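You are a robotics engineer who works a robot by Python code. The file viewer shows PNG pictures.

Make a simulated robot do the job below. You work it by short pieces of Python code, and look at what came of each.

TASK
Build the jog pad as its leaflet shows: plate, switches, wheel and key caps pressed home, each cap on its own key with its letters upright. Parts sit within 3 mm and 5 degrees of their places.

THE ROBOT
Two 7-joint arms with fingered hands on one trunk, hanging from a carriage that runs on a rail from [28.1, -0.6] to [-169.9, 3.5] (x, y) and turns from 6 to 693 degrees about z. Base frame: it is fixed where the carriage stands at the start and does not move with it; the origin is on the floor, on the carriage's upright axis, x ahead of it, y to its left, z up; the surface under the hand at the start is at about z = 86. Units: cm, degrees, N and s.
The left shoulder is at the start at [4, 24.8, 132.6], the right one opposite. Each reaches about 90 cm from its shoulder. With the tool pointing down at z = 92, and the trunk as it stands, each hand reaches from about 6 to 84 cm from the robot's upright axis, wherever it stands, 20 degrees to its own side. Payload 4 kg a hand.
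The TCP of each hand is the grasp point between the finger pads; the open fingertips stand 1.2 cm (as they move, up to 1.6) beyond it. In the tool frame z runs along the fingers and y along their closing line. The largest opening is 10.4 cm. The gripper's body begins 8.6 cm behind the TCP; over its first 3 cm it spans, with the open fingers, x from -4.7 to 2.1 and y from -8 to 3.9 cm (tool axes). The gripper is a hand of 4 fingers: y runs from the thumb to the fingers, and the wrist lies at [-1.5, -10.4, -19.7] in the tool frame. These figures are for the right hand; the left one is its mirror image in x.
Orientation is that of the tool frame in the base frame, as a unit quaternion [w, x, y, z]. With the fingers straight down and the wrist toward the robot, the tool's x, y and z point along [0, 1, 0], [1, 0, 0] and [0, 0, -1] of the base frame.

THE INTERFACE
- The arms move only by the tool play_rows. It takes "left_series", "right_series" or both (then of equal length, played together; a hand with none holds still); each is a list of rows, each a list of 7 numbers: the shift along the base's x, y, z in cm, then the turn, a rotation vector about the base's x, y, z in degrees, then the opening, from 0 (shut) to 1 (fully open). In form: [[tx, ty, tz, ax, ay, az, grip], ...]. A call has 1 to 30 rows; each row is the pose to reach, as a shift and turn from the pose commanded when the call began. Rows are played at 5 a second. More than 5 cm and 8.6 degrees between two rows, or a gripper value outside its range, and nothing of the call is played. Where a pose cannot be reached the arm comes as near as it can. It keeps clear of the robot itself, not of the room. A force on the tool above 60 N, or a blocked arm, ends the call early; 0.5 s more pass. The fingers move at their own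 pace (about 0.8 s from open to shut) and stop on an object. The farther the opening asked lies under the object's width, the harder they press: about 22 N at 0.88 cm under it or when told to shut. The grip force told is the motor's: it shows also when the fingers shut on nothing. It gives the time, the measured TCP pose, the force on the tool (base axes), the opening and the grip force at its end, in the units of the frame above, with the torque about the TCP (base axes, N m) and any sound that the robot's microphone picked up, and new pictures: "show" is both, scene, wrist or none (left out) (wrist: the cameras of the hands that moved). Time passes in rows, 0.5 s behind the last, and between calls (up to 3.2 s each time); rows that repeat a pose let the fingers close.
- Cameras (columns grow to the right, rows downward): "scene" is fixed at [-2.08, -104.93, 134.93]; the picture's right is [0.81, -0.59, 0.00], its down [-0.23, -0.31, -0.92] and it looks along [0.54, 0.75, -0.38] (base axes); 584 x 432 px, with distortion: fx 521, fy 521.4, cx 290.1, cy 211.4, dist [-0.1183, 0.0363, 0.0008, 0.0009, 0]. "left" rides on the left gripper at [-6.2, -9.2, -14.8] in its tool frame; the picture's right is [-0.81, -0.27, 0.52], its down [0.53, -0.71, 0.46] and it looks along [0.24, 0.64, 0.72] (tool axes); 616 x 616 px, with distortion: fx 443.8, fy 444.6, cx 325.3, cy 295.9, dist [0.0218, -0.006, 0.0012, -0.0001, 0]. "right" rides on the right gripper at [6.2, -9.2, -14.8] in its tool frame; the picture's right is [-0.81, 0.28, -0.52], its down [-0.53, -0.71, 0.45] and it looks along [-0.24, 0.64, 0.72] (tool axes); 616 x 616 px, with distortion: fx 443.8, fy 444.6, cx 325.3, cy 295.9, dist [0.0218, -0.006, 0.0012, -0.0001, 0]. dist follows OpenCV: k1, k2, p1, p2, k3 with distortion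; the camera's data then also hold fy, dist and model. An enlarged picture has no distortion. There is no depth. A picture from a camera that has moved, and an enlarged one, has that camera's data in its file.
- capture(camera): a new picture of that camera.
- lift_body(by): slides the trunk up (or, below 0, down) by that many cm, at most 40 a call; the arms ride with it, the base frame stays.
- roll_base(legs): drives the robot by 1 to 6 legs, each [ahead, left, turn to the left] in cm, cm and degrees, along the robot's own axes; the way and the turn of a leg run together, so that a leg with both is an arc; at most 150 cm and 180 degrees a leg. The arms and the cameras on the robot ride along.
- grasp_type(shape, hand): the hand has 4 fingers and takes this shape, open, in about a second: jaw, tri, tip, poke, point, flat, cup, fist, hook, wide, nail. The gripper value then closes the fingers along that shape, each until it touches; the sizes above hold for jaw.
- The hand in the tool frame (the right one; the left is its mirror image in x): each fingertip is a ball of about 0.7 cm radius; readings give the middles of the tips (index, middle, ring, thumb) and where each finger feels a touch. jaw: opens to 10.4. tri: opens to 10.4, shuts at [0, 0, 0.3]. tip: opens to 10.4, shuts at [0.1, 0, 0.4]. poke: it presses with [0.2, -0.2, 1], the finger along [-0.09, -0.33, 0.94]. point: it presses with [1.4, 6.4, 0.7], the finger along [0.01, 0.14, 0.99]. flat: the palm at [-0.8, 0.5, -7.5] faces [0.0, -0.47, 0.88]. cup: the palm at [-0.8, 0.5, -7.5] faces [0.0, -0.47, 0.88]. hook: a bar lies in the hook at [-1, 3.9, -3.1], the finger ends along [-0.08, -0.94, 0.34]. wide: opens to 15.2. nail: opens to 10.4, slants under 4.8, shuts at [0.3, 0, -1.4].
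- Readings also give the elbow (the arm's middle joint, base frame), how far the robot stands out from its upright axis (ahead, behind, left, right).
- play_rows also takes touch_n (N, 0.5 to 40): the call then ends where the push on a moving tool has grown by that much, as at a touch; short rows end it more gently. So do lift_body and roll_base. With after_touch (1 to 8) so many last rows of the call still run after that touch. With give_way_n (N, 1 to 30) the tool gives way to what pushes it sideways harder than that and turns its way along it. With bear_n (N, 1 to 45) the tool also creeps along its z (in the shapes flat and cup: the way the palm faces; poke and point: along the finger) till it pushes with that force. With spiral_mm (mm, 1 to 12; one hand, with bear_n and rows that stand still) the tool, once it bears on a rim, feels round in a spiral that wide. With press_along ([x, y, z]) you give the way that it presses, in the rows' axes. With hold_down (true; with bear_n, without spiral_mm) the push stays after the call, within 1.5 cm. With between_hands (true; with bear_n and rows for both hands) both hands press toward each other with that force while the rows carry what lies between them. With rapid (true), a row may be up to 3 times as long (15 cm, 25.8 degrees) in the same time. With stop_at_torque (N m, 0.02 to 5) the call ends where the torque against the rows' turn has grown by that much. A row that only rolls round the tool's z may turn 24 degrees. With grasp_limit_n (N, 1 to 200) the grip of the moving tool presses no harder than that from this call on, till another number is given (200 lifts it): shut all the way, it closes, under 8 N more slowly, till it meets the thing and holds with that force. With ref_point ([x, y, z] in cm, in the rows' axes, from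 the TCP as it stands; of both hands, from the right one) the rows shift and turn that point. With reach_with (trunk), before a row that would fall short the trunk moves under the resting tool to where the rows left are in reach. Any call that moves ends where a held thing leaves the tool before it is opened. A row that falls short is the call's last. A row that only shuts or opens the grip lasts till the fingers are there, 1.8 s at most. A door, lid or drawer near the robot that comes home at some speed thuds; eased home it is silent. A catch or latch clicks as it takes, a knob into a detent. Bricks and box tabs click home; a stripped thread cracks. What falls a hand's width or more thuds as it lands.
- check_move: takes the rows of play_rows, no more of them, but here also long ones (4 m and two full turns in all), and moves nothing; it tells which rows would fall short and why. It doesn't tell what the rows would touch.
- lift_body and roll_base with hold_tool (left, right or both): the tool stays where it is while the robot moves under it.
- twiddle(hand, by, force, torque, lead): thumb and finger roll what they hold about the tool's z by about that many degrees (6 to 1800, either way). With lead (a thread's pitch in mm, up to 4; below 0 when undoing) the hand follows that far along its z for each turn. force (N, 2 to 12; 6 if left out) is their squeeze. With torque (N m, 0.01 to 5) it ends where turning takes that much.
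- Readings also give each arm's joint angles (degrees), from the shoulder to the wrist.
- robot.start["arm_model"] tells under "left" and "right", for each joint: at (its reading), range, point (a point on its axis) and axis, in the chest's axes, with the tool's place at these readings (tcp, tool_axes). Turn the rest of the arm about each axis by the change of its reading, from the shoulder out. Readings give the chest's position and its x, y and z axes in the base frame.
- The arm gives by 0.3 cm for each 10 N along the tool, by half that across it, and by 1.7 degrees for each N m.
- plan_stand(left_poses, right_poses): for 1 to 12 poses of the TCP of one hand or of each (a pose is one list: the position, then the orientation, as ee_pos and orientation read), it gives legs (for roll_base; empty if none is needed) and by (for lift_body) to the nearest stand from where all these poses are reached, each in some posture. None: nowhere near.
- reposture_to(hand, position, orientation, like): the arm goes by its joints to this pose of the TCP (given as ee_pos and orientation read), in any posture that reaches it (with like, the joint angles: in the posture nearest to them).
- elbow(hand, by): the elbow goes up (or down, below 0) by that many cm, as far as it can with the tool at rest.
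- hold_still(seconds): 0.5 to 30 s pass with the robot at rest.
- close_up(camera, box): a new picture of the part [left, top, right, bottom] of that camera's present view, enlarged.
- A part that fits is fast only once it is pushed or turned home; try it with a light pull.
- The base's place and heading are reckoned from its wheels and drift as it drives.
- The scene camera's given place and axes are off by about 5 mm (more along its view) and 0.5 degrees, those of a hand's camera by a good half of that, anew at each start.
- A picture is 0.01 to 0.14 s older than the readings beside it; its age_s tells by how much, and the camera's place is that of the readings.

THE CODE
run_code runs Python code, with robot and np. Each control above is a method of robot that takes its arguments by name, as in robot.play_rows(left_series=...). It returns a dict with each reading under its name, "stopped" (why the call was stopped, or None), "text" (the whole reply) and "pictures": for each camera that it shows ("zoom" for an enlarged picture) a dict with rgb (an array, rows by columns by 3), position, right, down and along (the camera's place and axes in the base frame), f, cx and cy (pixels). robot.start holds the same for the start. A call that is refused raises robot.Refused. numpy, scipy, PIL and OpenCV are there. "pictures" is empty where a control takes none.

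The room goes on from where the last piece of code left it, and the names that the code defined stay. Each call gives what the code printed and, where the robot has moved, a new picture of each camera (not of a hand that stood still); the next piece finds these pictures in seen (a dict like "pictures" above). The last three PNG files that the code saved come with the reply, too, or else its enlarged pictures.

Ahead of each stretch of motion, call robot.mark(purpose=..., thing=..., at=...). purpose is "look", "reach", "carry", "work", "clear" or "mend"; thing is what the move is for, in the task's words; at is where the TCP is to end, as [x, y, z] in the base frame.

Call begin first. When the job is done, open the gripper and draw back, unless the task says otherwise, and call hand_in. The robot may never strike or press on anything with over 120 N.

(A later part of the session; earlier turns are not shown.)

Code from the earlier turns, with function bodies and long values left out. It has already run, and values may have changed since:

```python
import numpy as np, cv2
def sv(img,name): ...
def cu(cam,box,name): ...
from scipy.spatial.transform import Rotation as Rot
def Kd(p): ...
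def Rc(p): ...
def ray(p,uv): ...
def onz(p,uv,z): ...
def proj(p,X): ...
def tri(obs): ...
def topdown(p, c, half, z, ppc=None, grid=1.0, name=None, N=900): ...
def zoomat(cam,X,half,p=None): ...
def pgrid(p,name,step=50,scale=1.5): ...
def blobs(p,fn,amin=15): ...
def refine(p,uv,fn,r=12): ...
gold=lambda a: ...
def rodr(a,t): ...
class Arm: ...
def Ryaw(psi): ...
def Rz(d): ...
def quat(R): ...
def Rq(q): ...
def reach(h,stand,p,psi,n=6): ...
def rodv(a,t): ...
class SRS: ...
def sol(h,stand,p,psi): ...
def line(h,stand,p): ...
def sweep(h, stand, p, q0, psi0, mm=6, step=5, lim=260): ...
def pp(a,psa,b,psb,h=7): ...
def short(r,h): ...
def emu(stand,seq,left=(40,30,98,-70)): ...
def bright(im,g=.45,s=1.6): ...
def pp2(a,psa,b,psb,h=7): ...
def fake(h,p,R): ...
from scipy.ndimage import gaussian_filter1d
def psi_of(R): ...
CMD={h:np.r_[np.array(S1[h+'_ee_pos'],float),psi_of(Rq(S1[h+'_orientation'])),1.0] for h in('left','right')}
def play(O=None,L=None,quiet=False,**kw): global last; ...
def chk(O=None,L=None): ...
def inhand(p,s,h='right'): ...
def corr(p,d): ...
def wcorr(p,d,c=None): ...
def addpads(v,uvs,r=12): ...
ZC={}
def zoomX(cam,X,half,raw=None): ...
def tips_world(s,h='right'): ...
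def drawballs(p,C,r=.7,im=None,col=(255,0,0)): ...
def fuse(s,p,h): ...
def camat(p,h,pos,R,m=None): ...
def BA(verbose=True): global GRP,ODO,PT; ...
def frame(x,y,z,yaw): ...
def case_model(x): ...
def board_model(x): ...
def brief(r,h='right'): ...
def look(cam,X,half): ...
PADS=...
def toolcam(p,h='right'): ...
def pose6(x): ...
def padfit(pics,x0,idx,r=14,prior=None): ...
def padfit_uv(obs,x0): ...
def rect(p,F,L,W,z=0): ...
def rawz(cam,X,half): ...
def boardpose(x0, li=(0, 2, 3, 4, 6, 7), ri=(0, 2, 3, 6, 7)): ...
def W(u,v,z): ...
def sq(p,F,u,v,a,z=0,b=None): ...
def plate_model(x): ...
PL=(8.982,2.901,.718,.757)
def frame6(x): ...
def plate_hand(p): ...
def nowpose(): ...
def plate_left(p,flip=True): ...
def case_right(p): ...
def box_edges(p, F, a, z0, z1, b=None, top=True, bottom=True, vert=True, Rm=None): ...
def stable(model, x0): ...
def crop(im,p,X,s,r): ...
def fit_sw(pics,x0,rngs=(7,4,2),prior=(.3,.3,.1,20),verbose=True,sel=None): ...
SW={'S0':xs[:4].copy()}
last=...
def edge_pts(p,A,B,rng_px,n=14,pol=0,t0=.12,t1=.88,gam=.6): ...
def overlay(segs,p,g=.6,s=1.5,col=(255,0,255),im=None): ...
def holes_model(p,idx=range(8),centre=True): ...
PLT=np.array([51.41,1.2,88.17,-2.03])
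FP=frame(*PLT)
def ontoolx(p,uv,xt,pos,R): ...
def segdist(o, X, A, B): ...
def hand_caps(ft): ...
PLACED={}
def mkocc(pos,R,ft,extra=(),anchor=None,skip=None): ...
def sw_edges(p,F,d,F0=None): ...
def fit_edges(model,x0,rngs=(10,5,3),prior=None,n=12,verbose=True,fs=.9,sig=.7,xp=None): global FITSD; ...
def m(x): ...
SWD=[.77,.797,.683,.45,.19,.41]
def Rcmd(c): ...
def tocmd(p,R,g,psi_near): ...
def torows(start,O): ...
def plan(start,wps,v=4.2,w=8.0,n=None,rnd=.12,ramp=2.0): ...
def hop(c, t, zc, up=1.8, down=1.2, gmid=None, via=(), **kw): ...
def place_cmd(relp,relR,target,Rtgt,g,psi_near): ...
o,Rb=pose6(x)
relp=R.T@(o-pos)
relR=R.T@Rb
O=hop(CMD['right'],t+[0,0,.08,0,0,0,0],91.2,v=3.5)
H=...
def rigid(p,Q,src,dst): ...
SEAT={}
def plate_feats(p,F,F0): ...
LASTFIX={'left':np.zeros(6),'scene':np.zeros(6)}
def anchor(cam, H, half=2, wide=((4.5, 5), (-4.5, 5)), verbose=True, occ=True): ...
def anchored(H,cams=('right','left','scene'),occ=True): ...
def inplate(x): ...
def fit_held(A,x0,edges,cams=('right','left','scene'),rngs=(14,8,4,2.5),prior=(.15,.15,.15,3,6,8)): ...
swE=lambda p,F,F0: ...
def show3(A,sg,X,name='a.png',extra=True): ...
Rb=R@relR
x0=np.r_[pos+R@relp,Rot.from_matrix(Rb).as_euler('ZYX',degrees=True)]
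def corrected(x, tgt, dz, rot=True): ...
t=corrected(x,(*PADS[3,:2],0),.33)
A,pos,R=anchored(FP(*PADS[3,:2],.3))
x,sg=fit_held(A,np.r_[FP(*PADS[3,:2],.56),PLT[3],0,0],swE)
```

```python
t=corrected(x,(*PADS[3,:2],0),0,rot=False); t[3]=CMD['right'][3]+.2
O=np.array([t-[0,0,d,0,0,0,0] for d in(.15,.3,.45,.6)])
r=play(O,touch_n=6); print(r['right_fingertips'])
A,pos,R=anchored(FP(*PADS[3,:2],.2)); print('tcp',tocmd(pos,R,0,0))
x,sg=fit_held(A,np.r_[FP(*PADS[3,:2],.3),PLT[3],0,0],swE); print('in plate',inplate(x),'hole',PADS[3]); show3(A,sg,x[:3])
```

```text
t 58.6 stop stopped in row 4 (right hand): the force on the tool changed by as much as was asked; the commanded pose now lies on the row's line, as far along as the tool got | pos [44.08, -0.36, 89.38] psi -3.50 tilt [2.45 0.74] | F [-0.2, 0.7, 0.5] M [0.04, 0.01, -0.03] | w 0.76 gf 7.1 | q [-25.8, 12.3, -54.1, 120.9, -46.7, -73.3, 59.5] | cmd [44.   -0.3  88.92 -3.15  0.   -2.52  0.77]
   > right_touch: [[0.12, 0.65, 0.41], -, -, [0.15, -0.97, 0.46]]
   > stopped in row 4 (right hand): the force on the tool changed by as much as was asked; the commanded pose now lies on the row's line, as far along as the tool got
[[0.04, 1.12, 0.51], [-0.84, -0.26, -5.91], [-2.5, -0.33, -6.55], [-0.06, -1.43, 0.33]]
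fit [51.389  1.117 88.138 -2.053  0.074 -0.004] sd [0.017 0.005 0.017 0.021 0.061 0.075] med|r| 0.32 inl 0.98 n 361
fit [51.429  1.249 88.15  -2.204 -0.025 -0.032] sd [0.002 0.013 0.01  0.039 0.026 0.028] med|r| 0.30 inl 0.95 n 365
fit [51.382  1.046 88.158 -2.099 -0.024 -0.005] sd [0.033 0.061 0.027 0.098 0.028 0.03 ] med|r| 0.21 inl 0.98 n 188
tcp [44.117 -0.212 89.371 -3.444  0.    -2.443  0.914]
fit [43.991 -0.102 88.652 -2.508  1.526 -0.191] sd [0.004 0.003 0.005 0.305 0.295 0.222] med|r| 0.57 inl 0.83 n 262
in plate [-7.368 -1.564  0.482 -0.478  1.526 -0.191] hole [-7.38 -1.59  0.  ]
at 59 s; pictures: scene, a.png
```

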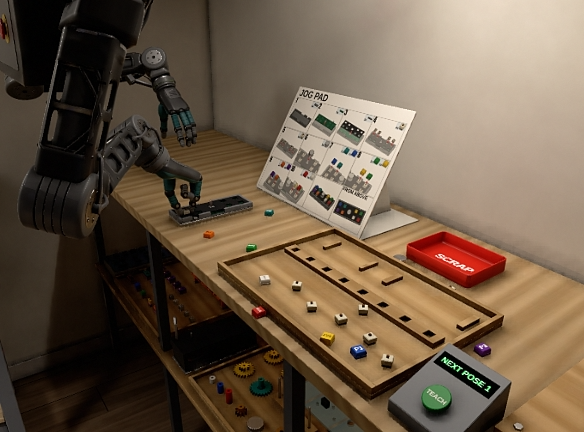

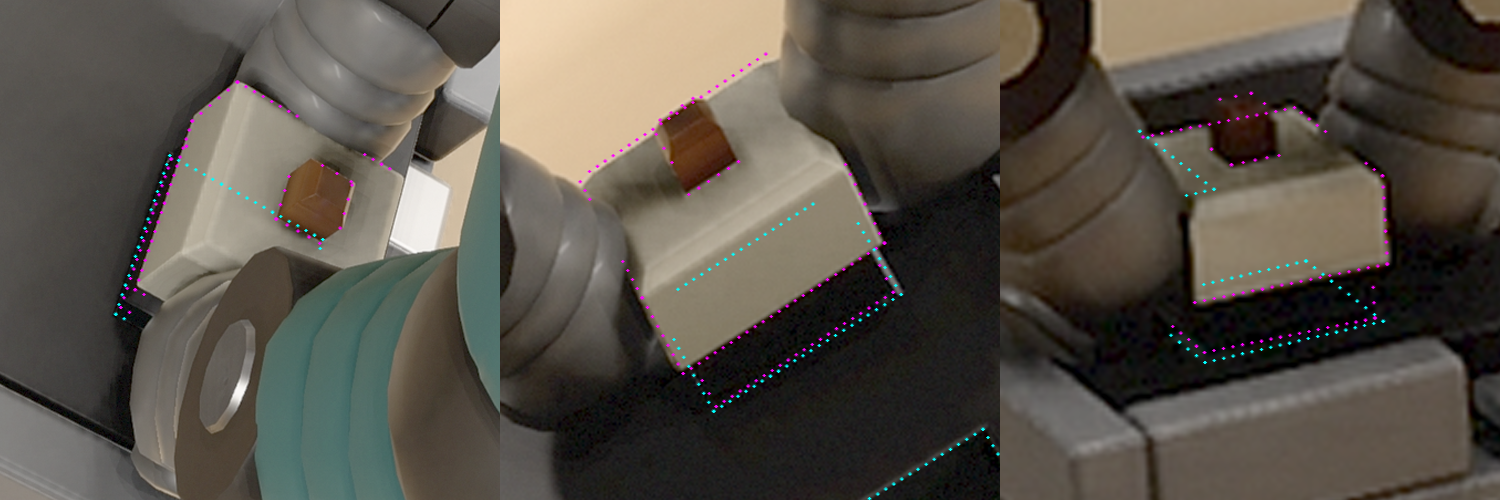

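```python
CMD['right'][2]=89.41
c=CMD['right'].copy(); c[1]-=.02; o=c.copy(); o[4]=.22
r=play(np.array([c,o])); print(r['right_fingertips'])
A,pos,R=anchored(FP(*PADS[3,:2],.2)); print('tcp',tocmd(pos,R,0,0))
x,sg=fit_held(A,np.r_[FP(*PADS[3,:2],.05),PLT[3],0,0],swE); print('in plate',inplate(x),'hole',PADS[3]); show3(A,sg,x[:3])
```

```text
t 60.0 stop None | pos [44.11, -0.42, 89.39] psi -3.42 tilt [2.46 0.9 ] | F [-0.3, 0.4, -0.4] M [0.02, 0.0, -0.02] | w 2.66 gf 0.1 | q [-25.9, 12.4, -54.1, 121.0, -46.8, -73.2, 59.6] | cmd [44.   -0.32 89.41 -3.15  0.22 -2.52  0.77]
   > right_touch: [-, -, -, [-0.68, -2.43, 1.09]]
[[0.05, 1.91, 0.4], [-0.78, -0.26, -5.0], [-2.37, -0.67, -5.58], [0.03, -2.26, 0.3]]
fit [51.426  1.091 88.213 -2.037  0.126  0.045] sd [0.017 0.005 0.017 0.021 0.06  0.074] med|r| 0.28 inl 0.98 n 362
fit [51.43   1.229 88.142 -2.165 -0.027 -0.041] sd [0.002 0.013 0.01  0.039 0.026 0.028] med|r| 0.27 inl 0.96 n 362
fit [51.386  1.044 88.157 -2.084 -0.025 -0.009] sd [0.033 0.061 0.027 0.094 0.027 0.029] med|r| 0.20 inl 0.98 n 196
tcp [44.054 -0.294 89.345 -3.433  0.    -2.479  0.932]
fit [43.944 -0.122 88.201 -1.207  0.237 -0.955] sd [0.004 0.004 0.004 0.26  0.264 0.288] med|r| 0.49 inl 0.88 n 323
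in plate [-7.414 -1.585  0.031  0.823  0.237 -0.955] hole [-7.38 -1.59  0.  ]
at 60 s; pictures: scene, right, a.png
```

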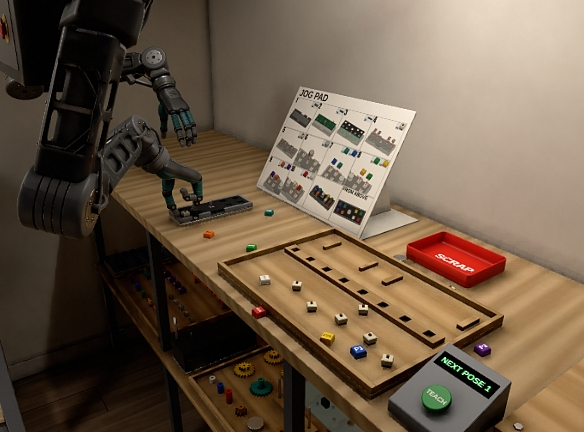

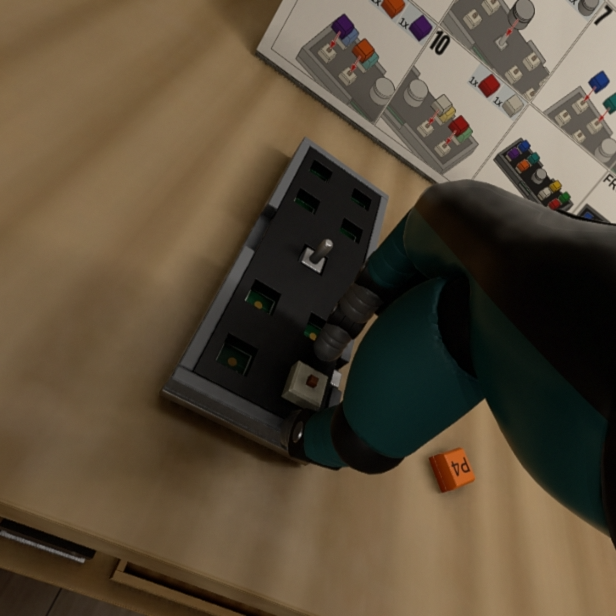

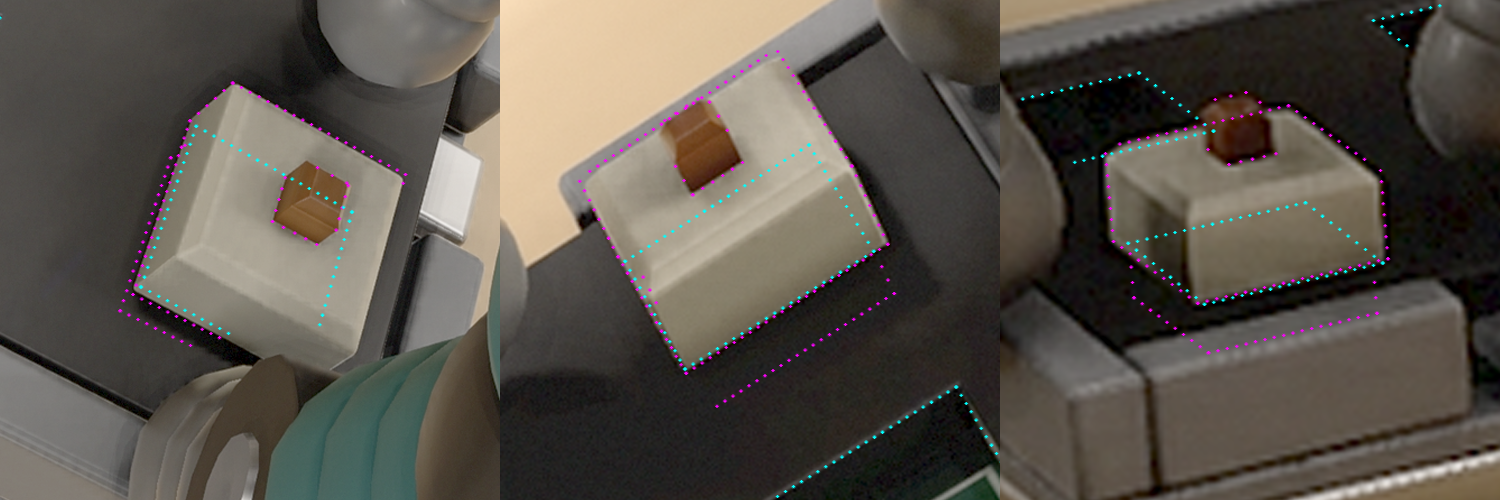

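```python
def sw_edges(p,F,d,F0=None):
    A,hA,B,hB,Cs,hC=d[:6]; ch=d[6] if len(d)>6 else CH; F0=F0 or F
    o=F0(0,0,0); Rm=np.c_[F0(1,0,0)-o,F0(0,1,0)-o,F0(0,0,1)-o]; cam=Rm.T@(p['position']-o)
    sg=[(1,1),(1,-1),(-1,-1),(-1,1)]; vis=[cam[0]>2,cam[1]<-2,cam[0]<-2,cam[1]>2]; far=[cam[0]<0,cam[1]>0,cam[0]>0,cam[1]<0]; out=[]
    for i in range(4):
        s0,s1=np.array(sg[i]),np.array(sg[(i+1)%4]); k=abs(cam[i%2])/abs(cam[2])
        if far[i]: out.append((p,F(*(s0*A),hA-ch),F(*(s1*A),hA-ch)) if k<1 else (p,F(*(s0*(A-ch)),hA),F(*(s1*(A-ch)),hA)))
        if vis[i]:
            out.append((p,F(*(s0*A),0),F(*(s1*A),0)))
            if k>.3 and hB: out.append((p,F(*(s0*B),-hB),F(*(s1*B),-hB)))
        if vis[i]!=vis[i-1]:
            out.append((p,F(*(s0*A),0),F(*(s0*A),hA-ch)))
            if hB: out.append((p,F(*(s0*B),-hB),F(*(s0*B),-.2)))
        if far[i]: out.append((p,F(*(s0*.125),hA+hC),F(*(s1*.125),hA+hC)) if k>.45 else (p,F(*(s0*Cs),hA+hC-.14),F(*(s1*Cs),hA+hC-.14)))
        if vis[i]: out.append((p,F(*(s0*Cs),hA),F(*(s1*Cs),hA)))
    return out
F0=frame6(x); pics=[A[c][0][0] for c in A]
m=lambda y:sum([sw_edges(p,frame(*y[:4]),[y[4],y[5],.683,0,y[6],y[7],y[8]],F0) for p in pics],[])
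y=fit_edges(m,[*x[:4],.77,.79,.19,.41,.1],rngs=(5,3,2),n=12,prior=np.array([.1,.1,.1,2,.05,.05,.05,.05,.05]))
print(inplate(np.r_[y[:4],0,0])); show3(A,m(y),x[:3],extra=False)
c=CMD['right'].copy(); H=FP(*PADS[3,:2],0)
robot.mark(purpose='work',thing='switch',at=[float(H[0]),float(H[1]),90.1])
u1=c.copy(); u1[2]=90.3; u2=c.copy(); u2[2]=90.85; u2[4]=.1; u2[0]+=.08; u2[1]+=.04; u3=u2.copy(); u3[4]=0; u3[2]=90.75
r=play(np.array([u1,u2,u3,u3])); print(r['right_fingertips'])
r=play(np.array([u3]*6),bear_n=20); print(r['right_fingertips'],r['right_mean force'])
a=look('left',H+[0,0,1],2); sv(bright(a['rgb'],.6),'b.png')
```

```text
fit [43.948 -0.111 88.214 -1.792  0.772  0.788  0.193  0.397  0.115] sd [0.002 0.003 0.007 0.302 0.003 0.009] med|r| 0.40 inl 0.99 n 329
[-7.411 -1.575  0.044  0.238  0.     0.   ]
t 61.3 stop None | pos [44.19, -0.23, 90.71] psi -3.42 tilt [2.46 0.9 ] | F [-0.5, 0.1, -0.2] M [-0.01, -0.01, -0.01] | w 0.78 gf 0.0 | q [-26.2, 12.0, -54.4, 123.0, -46.9, -74.8, 57.9] | cmd [44.08 -0.28 90.75 -3.15  0.   -2.52  0.77]
[[0.29, 0.44, 0.34], [-0.96, -0.24, -4.74], [-2.48, -0.72, -5.48], [-0.01, -1.97, 0.39]]
t 62.8 stop None | pos [44.09, -0.07, 89.79] psi -3.51 tilt [2.38 0.98] | F [-3.5, 0.0, 18.7] M [0.03, 0.21, -0.01] | w 0.01 gf 4.8 | q [-26.0, 11.9, -54.0, 121.4, -46.7, -73.4, 58.9] | cmd [44.08 -0.28 90.75 -3.15  0.   -2.52  0.77]
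   > right_touch: [[0.07, -0.04, 0.74], -, -, [-0.26, -0.86, 0.91]]
   > heard: snap
[[0.13, 0.21, 0.4], [-0.91, -0.3, -5.34], [-2.51, -0.7, -6.07], [-0.17, -1.0, 0.35]] [-2.62, -0.21, 12.75]
at 63 s; pictures: scene, right, a.png, b.png
```

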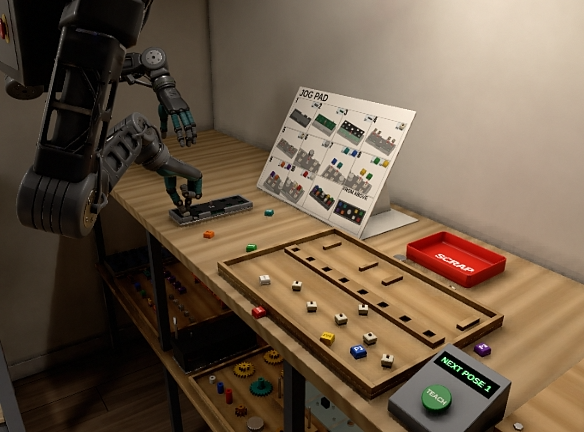

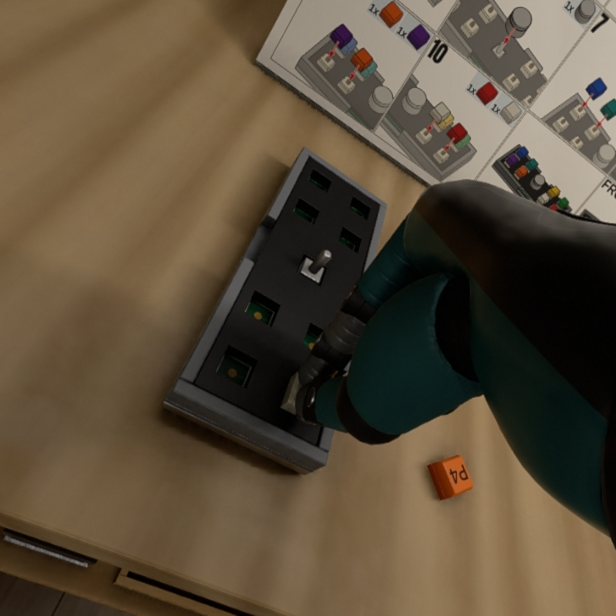

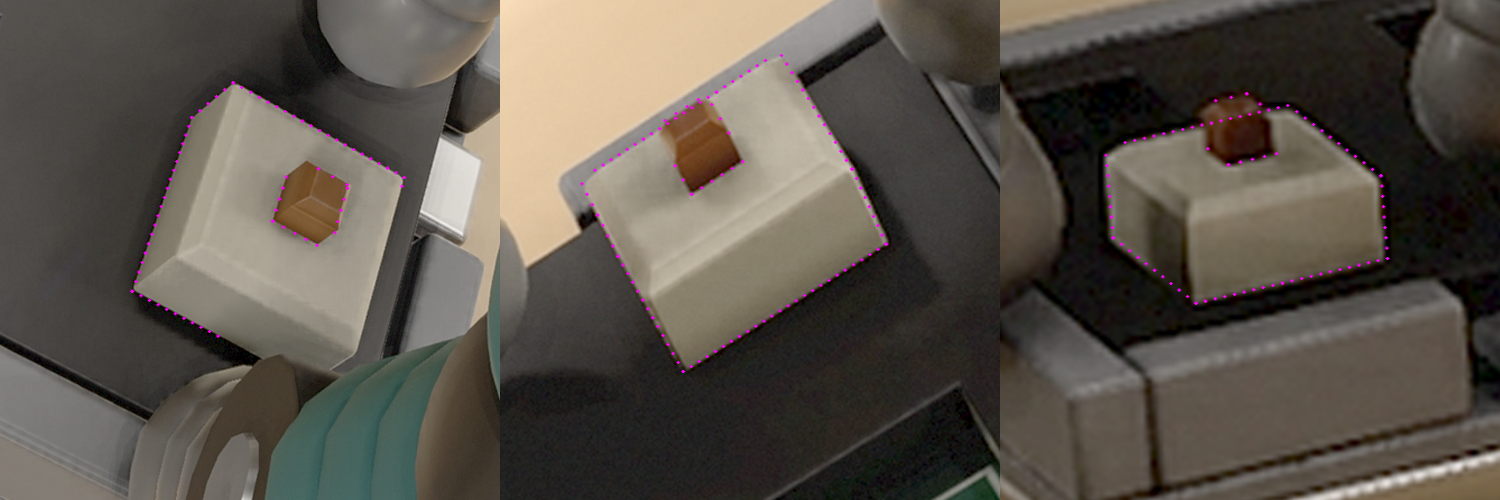

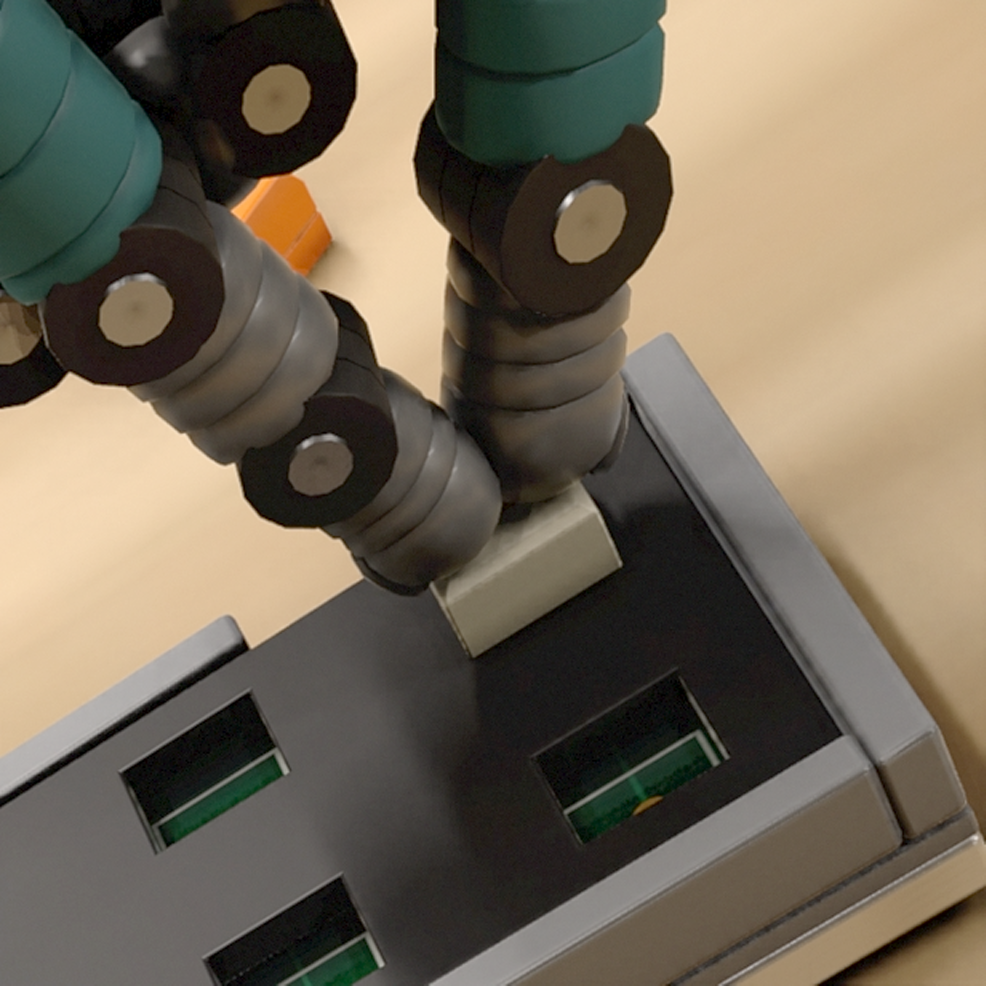

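```python
SWD=[.772,.79,.683,.45,.192,.4]; CH=.115
def seat(i,kind='sw'):
    SEAT[i]=(kind,np.array([PADS[i,0],PADS[i,1],0.02,0,0,0])); PLACED[i]=(PADS[i,0],PADS[i,1],.8,.85)
seat(3)
def after_bear():
    pos,R=nowpose(); CMD['right'][2]=pos[2]-.034*last['right_contact_force'][2]+.07
def reach(part,psi,z,g=.27,zc=91.8,thing='switch',via=(),run=True,**kw):
    t=np.array([part[0],part[1],z,psi,g,0,0]); t[:3]-=Ryaw(psi)@[.05,-.1,0]
    O=hop(CMD['right'],t,zc,up=2.0,down=1.6,gmid=g,via=via,**kw)
    O=np.vstack([O[:-1],(O[-2]+3*t)/4,t]) if O[-2,2]-t[2]>.9 else O
    if not chk(O): return False
    if not run: print(O); return True
    robot.mark(purpose='reach',thing=thing,at=[float(v) for v in t[:3]])
    play(O,grasp_limit_n=12); print(last['right_fingertips']); return True
def see_part(x0,edges,zs=.07,rngs=(22,10,4,2.5),name='a.png',scene=True):
    global pos,R
    pos,R=nowpose(); a=look('right',np.array(x0[:3])+[0,0,.3],2); a['occ']=mkocc(pos,R,last['right_fingertips'])
    x=np.r_[x0[:4]]; xp=x.copy()
    for rr in(rngs[:2],rngs[2:]):
        F0=frame(*x); m=lambda y:edges(a,frame(*y),F0)
        x=fit_edges(m,x,rngs=rr,n=12,prior=np.array([.25,.25,zs,4]),xp=xp,verbose=rr[-1]==rngs[-1])
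    print('in tool',R.T@(x[:3]-pos),'yaw rel',(x[3]-psi_of(R)+180)%360-180,'tcp',pos,'cmd',CMD['right'][:4])
    im=overlay(m(x),a,.6,1)
    if scene:
        s_=look('scene',x[:3]+[0,0,.3],2); im=np.hstack([im,crop(bright(s_['rgb'],.6,3.5),s_,x[:3]+[0,0,.3],3.5,308)])
    sv(im,name); return x
after_bear(); print(CMD['right'])
if reach(SW['S1'],43.9,88.55): x=see_part(SW['S1'],swE)
```

```text
[44.08  -0.284 89.228 -3.146  0.    -2.519  0.767]
t 66.6 stop None | pos [46.1, -40.94, 88.23] psi 43.84 tilt [-0.09 -0.21] | F [0.7, 0.4, -0.6] M [0.01, 0.03, 0.02] | w 2.72 gf 0.2 | q [-35.1, 102.0, -34.1, 115.4, -111.6, -12.5, 170.2] | cmd [ 46.15 -40.98  88.55  43.9    0.27   0.     0.  ]
[[0.03, 2.1, 0.38], [-0.92, -0.3, -4.71], [-2.48, -0.81, -5.61], [0.02, -2.17, 0.27]]
fit [ 46.017 -41.038  87.494 -48.084] sd [0.022 0.005 0.031 0.298] med|r| 0.27 inl 0.91 n 121
in tool [ 0.126 -0.092  0.781] yaw rel -91.9165315231908 tcp [ 46.171 -41.063  88.274] cmd [ 46.149 -40.975  88.55   43.9  ]
at 67 s; pictures: scene, right, a.png
```

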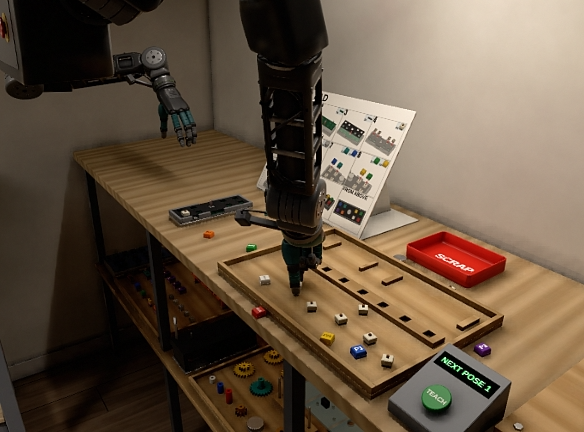

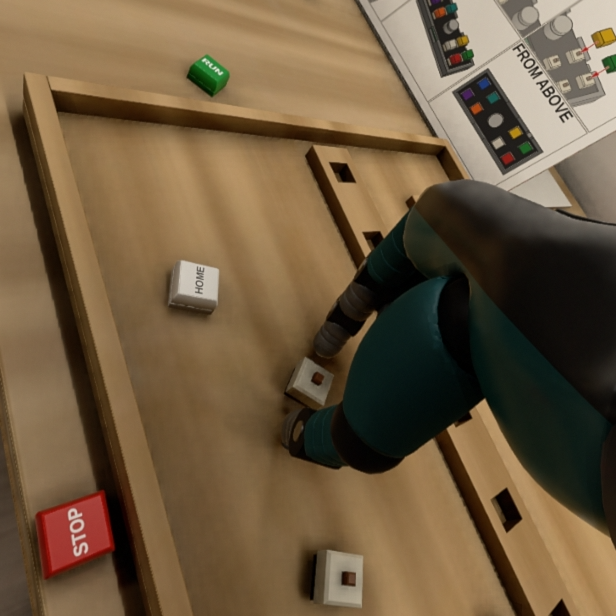

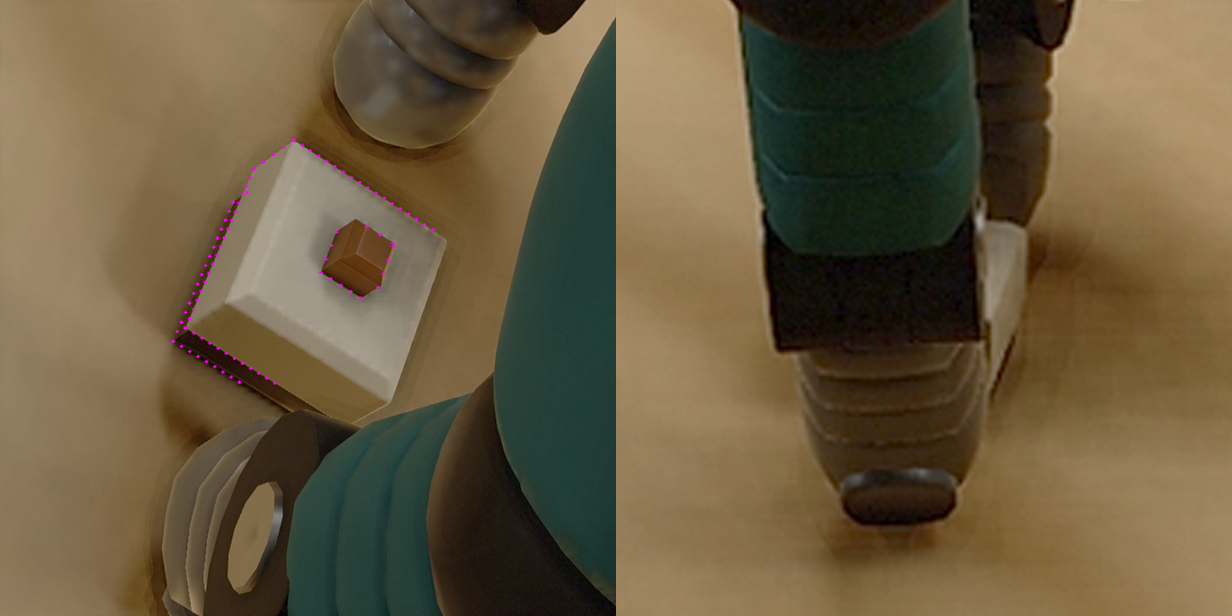

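```python
ZC['HOME_r6']=look('right',[43,-35.7,87.6],1.8); ZC['STOP_r6']=look('right',[37,-42.5,86.8],2); ZC['S2_r6']=look('right',SW['S2'][:3],1.8); ZC['RUN_r6']=look('right',[48.4,-21.8,86.8],2)
def hand_caps(ft):
    i,t=np.array(ft[0]),np.array(ft[3]); A=lambda *v:np.array(v,float)
    return [(t,t+A(0,-.7,-1.4),.78),(t+A(-.4,-.95,-2),t+A(.4,-.95,-2),1.0),(t+A(0,-.95,-2),A(-.1,t[1]-1.7,-4.8),1.05),(A(-.3,t[1]*.6-2.2,-5.2),A(-.8,-4.3,-9),1.4),
            (i+A(0,.08,0),i+A(0,.85,-1.3),.7),(i+A(-.3,.85,-1.4),i+A(.3,.85,-1.4),.9),(i+A(0,.85,-1.4),i+A(.1,1.5,-3.6),.95),(i+A(.1,1.5,-3.6),A(.6,2.2,-7.5),1.1),(A(-1,2,-3.3),A(-1,2,-7.5),1.1),(A(-1,2,-3.3),A(-1,-.2,-4.3),1.0),(A(-2.5,2,-3.5),A(-2.5,-.5,-4.8),1.0),(A(-2.5,2,-3.5),A(-2.5,2,-7.5),1.1),(A(-1.2,-.5,-10),A(-1.5,-6,-16),3.)]
raw=camat(robot.capture(camera='right')['pictures']['right'],'right',pos,R)
gg=np.stack(np.meshgrid(np.arange(0,616,5),np.arange(0,616,5)),-1).reshape(-1,2); X=raw['position']+ray(raw,gg)*20
mm=mkocc(pos,R,last['right_fingertips'])(raw,X); im=raw['rgb'].copy()
for q in gg[mm]: cv2.circle(im,tuple(map(int,q)),1,(255,0,255),-1)
sv(im,'b.png')
def grasp(x,want,yawrel,force=8):
    rel=R.T@(x[:3]-pos); dy=(x[3]-psi_of(R)-yawrel+45)%90-45
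    c=CMD['right'].copy(); c[3]+=dy; c[:3]+=x[:3]-Rz(dy)@R@np.array(want)-pos; c2=c.copy(); c2[4]=0
    print('correction',(c-CMD['right'])[:4])
    play(np.array([c,c2]),grasp_limit_n=force); print(last['right_fingertips'])
def see_held(want,yawrel,edges,name='a.png'):
    global pos,R,relp,relR
    pos,R=nowpose(); X=pos+R@np.array(want); a=look('right',X+[0,0,.3],2); a['occ']=mkocc(pos,R,last['right_fingertips'])
    x=np.r_[X,psi_of(R)+yawrel,0,0]; xp=x.copy()
    for rr in((20,10),(4,2.5)):
        F0=frame6(x); m=lambda y:edges(a,frame6(y),F0)
        x=fit_edges(m,x,rngs=rr,n=12,prior=np.array([.2,.2,.08,3,3,3]),xp=xp,verbose=rr[-1]<3)
    o,Rb=pose6(x); relp=R.T@(o-pos); relR=R.T@Rb; print('held in tool',relp,'yaw rel',(x[3]-psi_of(R)+180)%360-180,'tilt',x[4:]); sv(overlay(m(x),a,.6,1),name); return x
CMD['right'][2]-=.17
grasp(x,[.05,-.12,.98],0)
x=see_held([.05,-.12,.98],0,swE)
```

```text
correction [-0.03   0.07   0.199 -1.917]
t 67.9 stop None | pos [46.17, -40.84, 88.44] psi 41.74 tilt [-0.05 -0.1 ] | F [0.6, 0.5, -0.1] M [0.02, 0.03, -0.01] | w 1.21 gf 7.9 | q [-30.7, 101.4, -38.1, 116.4, -104.9, -11.9, 164.5] | cmd [ 46.12 -40.9   88.58  41.98   0.     0.     0.  ]
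   > right_touch: [[0.09, 0.41, 0.4], -, -, [-0.03, -0.92, 0.4]]
[[0.16, 1.05, 0.4], [-0.86, -0.26, -4.9], [-2.41, -0.66, -5.85], [0.03, -1.57, 0.26]]
fit [ 46.063 -40.976  87.52   44.301  -2.987   0.631] sd [0.028 0.007 0.04  0.362 0.342 0.3  ] med|r| 0.33 inl 0.90 n 105
held in tool [ 0.071 -0.183  0.937] yaw rel 2.5578343694467947 tilt [-2.987  0.631]
at 68 s; pictures: scene, right, b.png, a.png
```

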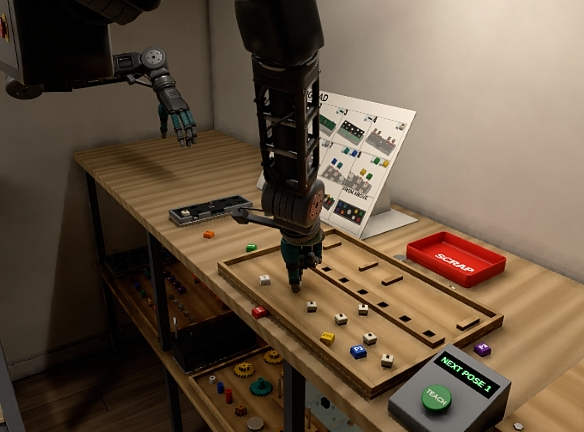

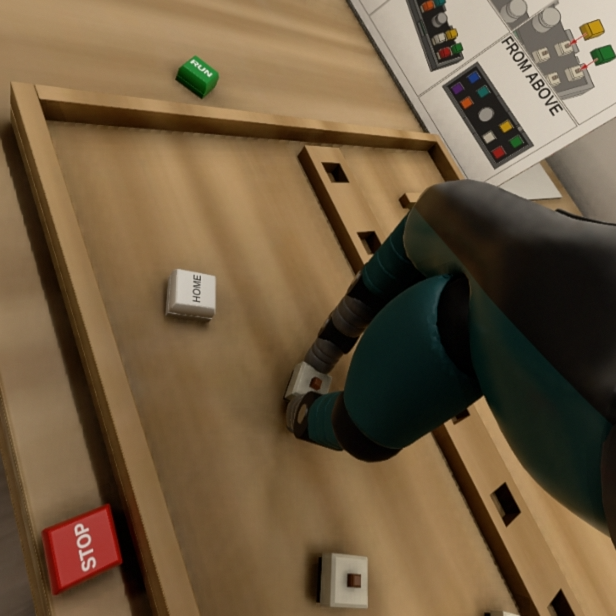

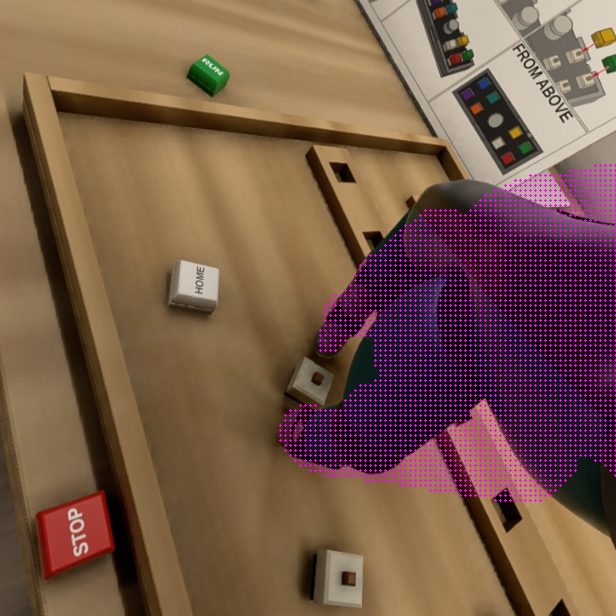

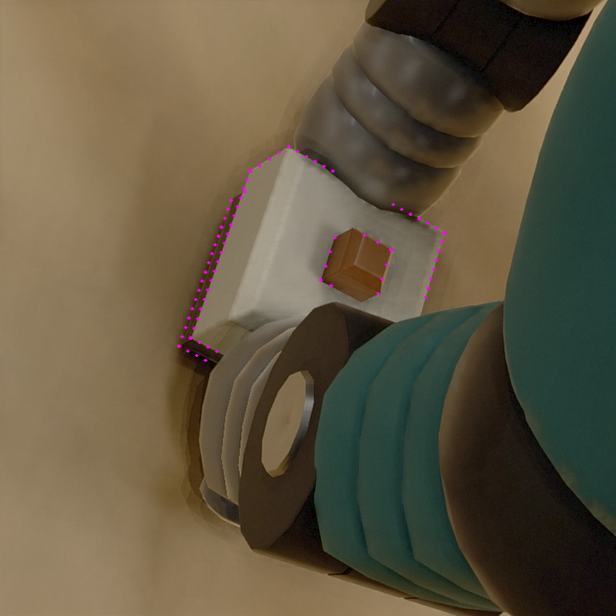

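```python
x=see_held([.05,-.15,.94],2,swE)
b=look('left',x[:3]+[0,0,.3],2); sv(bright(b['rgb'][150:450,150:450],.7,3),'b.png')
```

```text
fit [ 46.028 -40.987  87.559  44.194  -2.296   0.676] sd [0.028 0.007 0.04  0.365 0.35  0.296] med|r| 0.50 inl 0.90 n 103
held in tool [ 0.086 -0.217  0.897] yaw rel 2.4501771038880804 tilt [-2.296  0.676]
at 68 s; pictures: a.png, b.png
```

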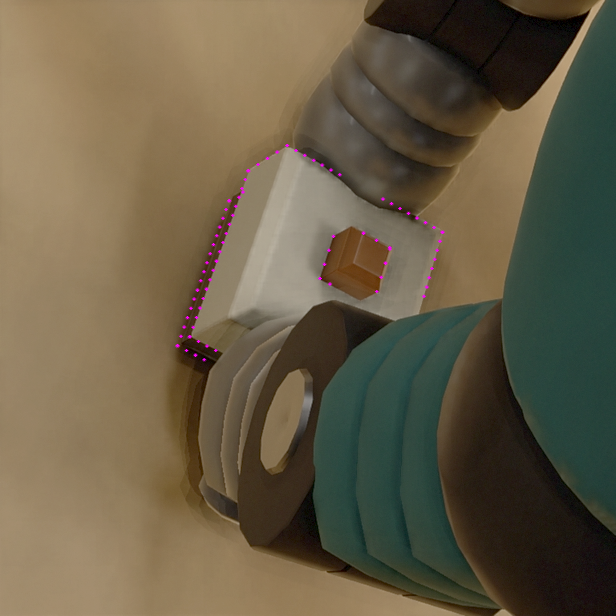

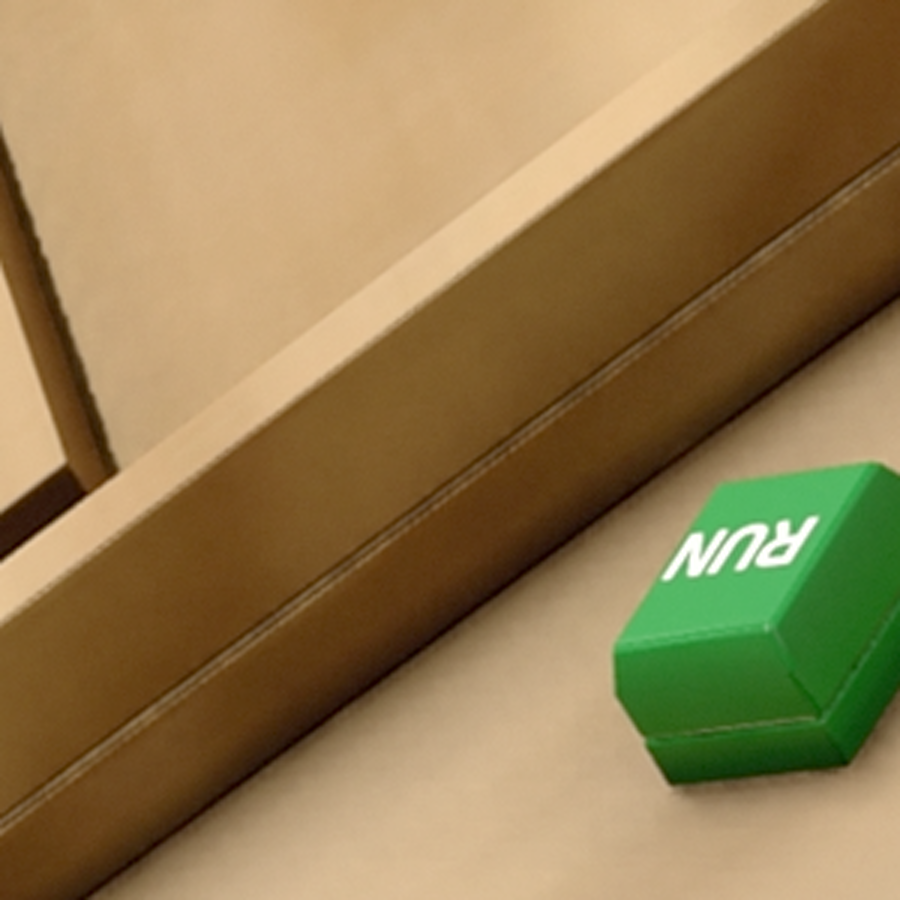

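```python
H=FP(*PADS[2,:2],0)
robot.mark(purpose='carry',thing='switch',at=[float(H[0]),float(H[1]),89.4])
c=CMD['right'].copy(); c[2]+=.5
r=play(np.array([c])); print(r['right_fingertips'])
x=see_held([.07,-.2,.93],2,swE)
```

```text
t 68.6 stop None | pos [46.22, -40.83, 88.89] psi 41.74 tilt [-0.05 -0.1 ] | F [0.9, 0.1, 0.6] M [0.0, 0.0, 0.01] | w 1.22 gf 7.8 | q [-30.2, 102.4, -38.8, 117.0, -104.1, -12.3, 164.2] | cmd [ 46.12 -40.9   89.08  41.98   0.     0.     0.  ]
   > right_touch: [[0.1, 0.61, 0.34], -, -, [0.02, -0.95, 0.26]]
[[0.16, 1.05, 0.4], [-0.83, -0.26, -5.47], [-2.53, -0.56, -6.3], [0.05, -1.48, 0.32]]
fit [ 46.017 -40.98   88.037  44.426  -2.441  -0.113] sd [0.035 0.009 0.048 0.355 0.361 0.28 ] med|r| 0.29 inl 0.88 n 97
held in tool [ 0.063 -0.173  0.883] yaw rel 2.6213343063047887 tilt [-2.441 -0.113]
at 69 s; pictures: scene, right, a.png
```

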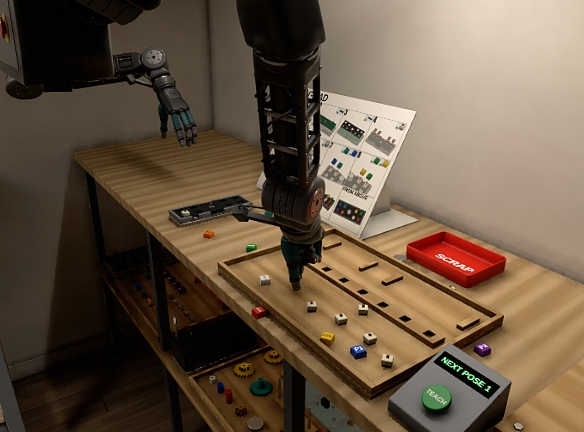

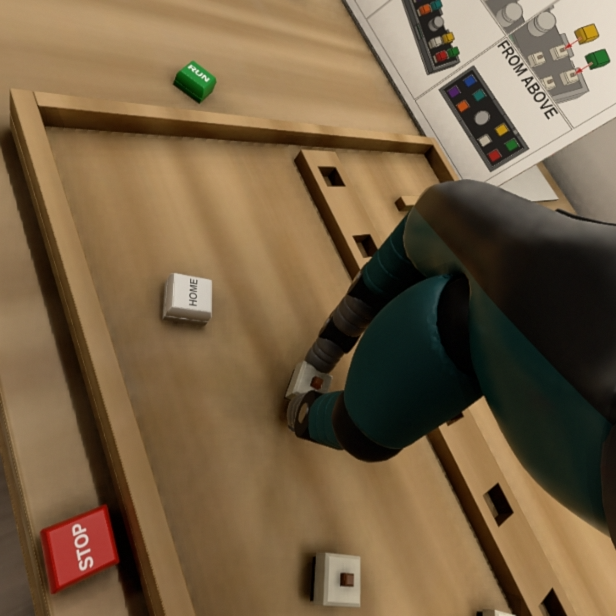

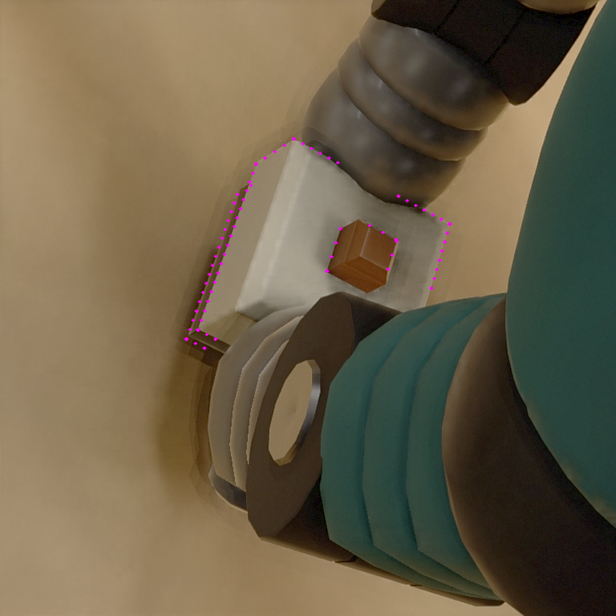

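```python
OFF=np.array([.06,.09,-.04])  # true minus commanded, over the case
def carry(i,h,zc=91.8,yaw=0,psi_near=0,thing='switch',via=(),level=False,ref=(0,0,-.45),run=True,uv=None,**kw):
    uv=PADS[i,:2] if uv is None else uv
    ref=np.array(ref); t=place_cmd(relp+relR@ref,relR,FP(*uv,h+ref[2]),Rz(PLT[3]+yaw),0,psi_near)
    if not level:
        t[5]=np.clip(t[5],-3,0.5); t[:3]=FP(*uv,h+ref[2])-Rcmd(t)@(relp+relR@ref)
    t[:3]-=OFF
    O=hop(CMD['right'],t,zc,up=1.8,down=1.3,via=via,**{'v':4.2,**kw})
    O=np.vstack([O[:-1],(O[-2]+3*t)/4,t]) if O[-2,2]-t[2]>.8 else O
    if not chk(O): return False
    if not run: print(O); return True
    robot.mark(purpose='carry',thing=thing,at=[float(v) for v in t[:3]-[0,0,.5]])
    play(O); print(last['right_fingertips']); return not last['stopped']
def measure(i,edges,x0=None,ref=(0,0,-.45),cams=('right','left','scene'),uv=None,name='a.png',**kw):
    global A,pos,R
    uv=PADS[i,:2] if uv is None else uv
    A,pos,R=anchored(FP(*uv,MH),cams)
    if x0 is None: x0=np.r_[pos+R@relp,Rot.from_matrix(R@relR).as_euler('ZYX',degrees=True)]
    x,sg=fit_held(A,x0,edges,cams,**kw); o,Rb=pose6(x); y=inplate(x); f=Rz(-PLT[3])@(o+Rb@np.array(ref)-PLT[:3])
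    print('tcp',tocmd(pos,R,0,CMD['right'][3]),'true-cmd',pos-CMD['right'][:3]); print('in tool',R.T@(o-pos),'| in plate',y,'| FOOT off',f-[*uv,0]); show3(A,sg,x[:3]+[0,0,.2],name); return x
MH=.4
if carry(2,.8): x=measure(2,swE)
```

```text
t 72.4 stop None | pos [47.45, -0.17, 89.74] psi -4.62 tilt [-0.49  0.02] | F [-0.1, -0.3, -0.9] M [-0.01, -0.01, -0.02] | w 1.14 gf 7.9 | q [-18.4, 10.5, -53.1, 119.3, -39.0, -79.3, 56.7] | cmd [47.47 -0.41 89.89 -4.65  0.    0.5  -0.06]
   > right_touch: [[0.11, 0.6, 0.53], -, -, [0.06, -1.07, 0.63]]
[[0.16, 1.05, 0.4], [-0.89, -0.35, -5.93], [-2.45, -0.5, -6.55], [0.11, -1.45, 0.29]]
fit [51.412  1.151 88.092 -2.043  0.127  0.065] sd [0.007 0.004 0.011 0.025 0.053 0.075] med|r| 0.30 inl 0.97 n 407
fit [51.394  1.333 88.232 -2.096 -0.015 -0.051] sd [0.002 0.01  0.007 0.037 0.024 0.028] med|r| 0.35 inl 0.96 n 455
fit [51.346  1.016 88.183 -2.212 -0.026 -0.018] sd [0.028 0.058 0.025 0.078 0.025 0.029] med|r| 0.21 inl 0.98 n 262
fit [ 47.443  -0.17   88.828  -2.883 -10.886  -0.365] sd [0.005 0.005 0.004 0.373 0.294 0.366] med|r| 0.41 inl 0.90 n 270
tcp [47.518 -0.206 89.881 -4.568  0.     0.393 -0.058] true-cmd [ 0.053  0.207 -0.011]
in tool [ 0.031 -0.071  1.053] | in plate [ -3.916  -1.51    0.658  -0.853 -10.886  -0.365] | FOOT off [0.159 0.076 0.217]
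at 72 s; pictures: scene, right, a.png
```

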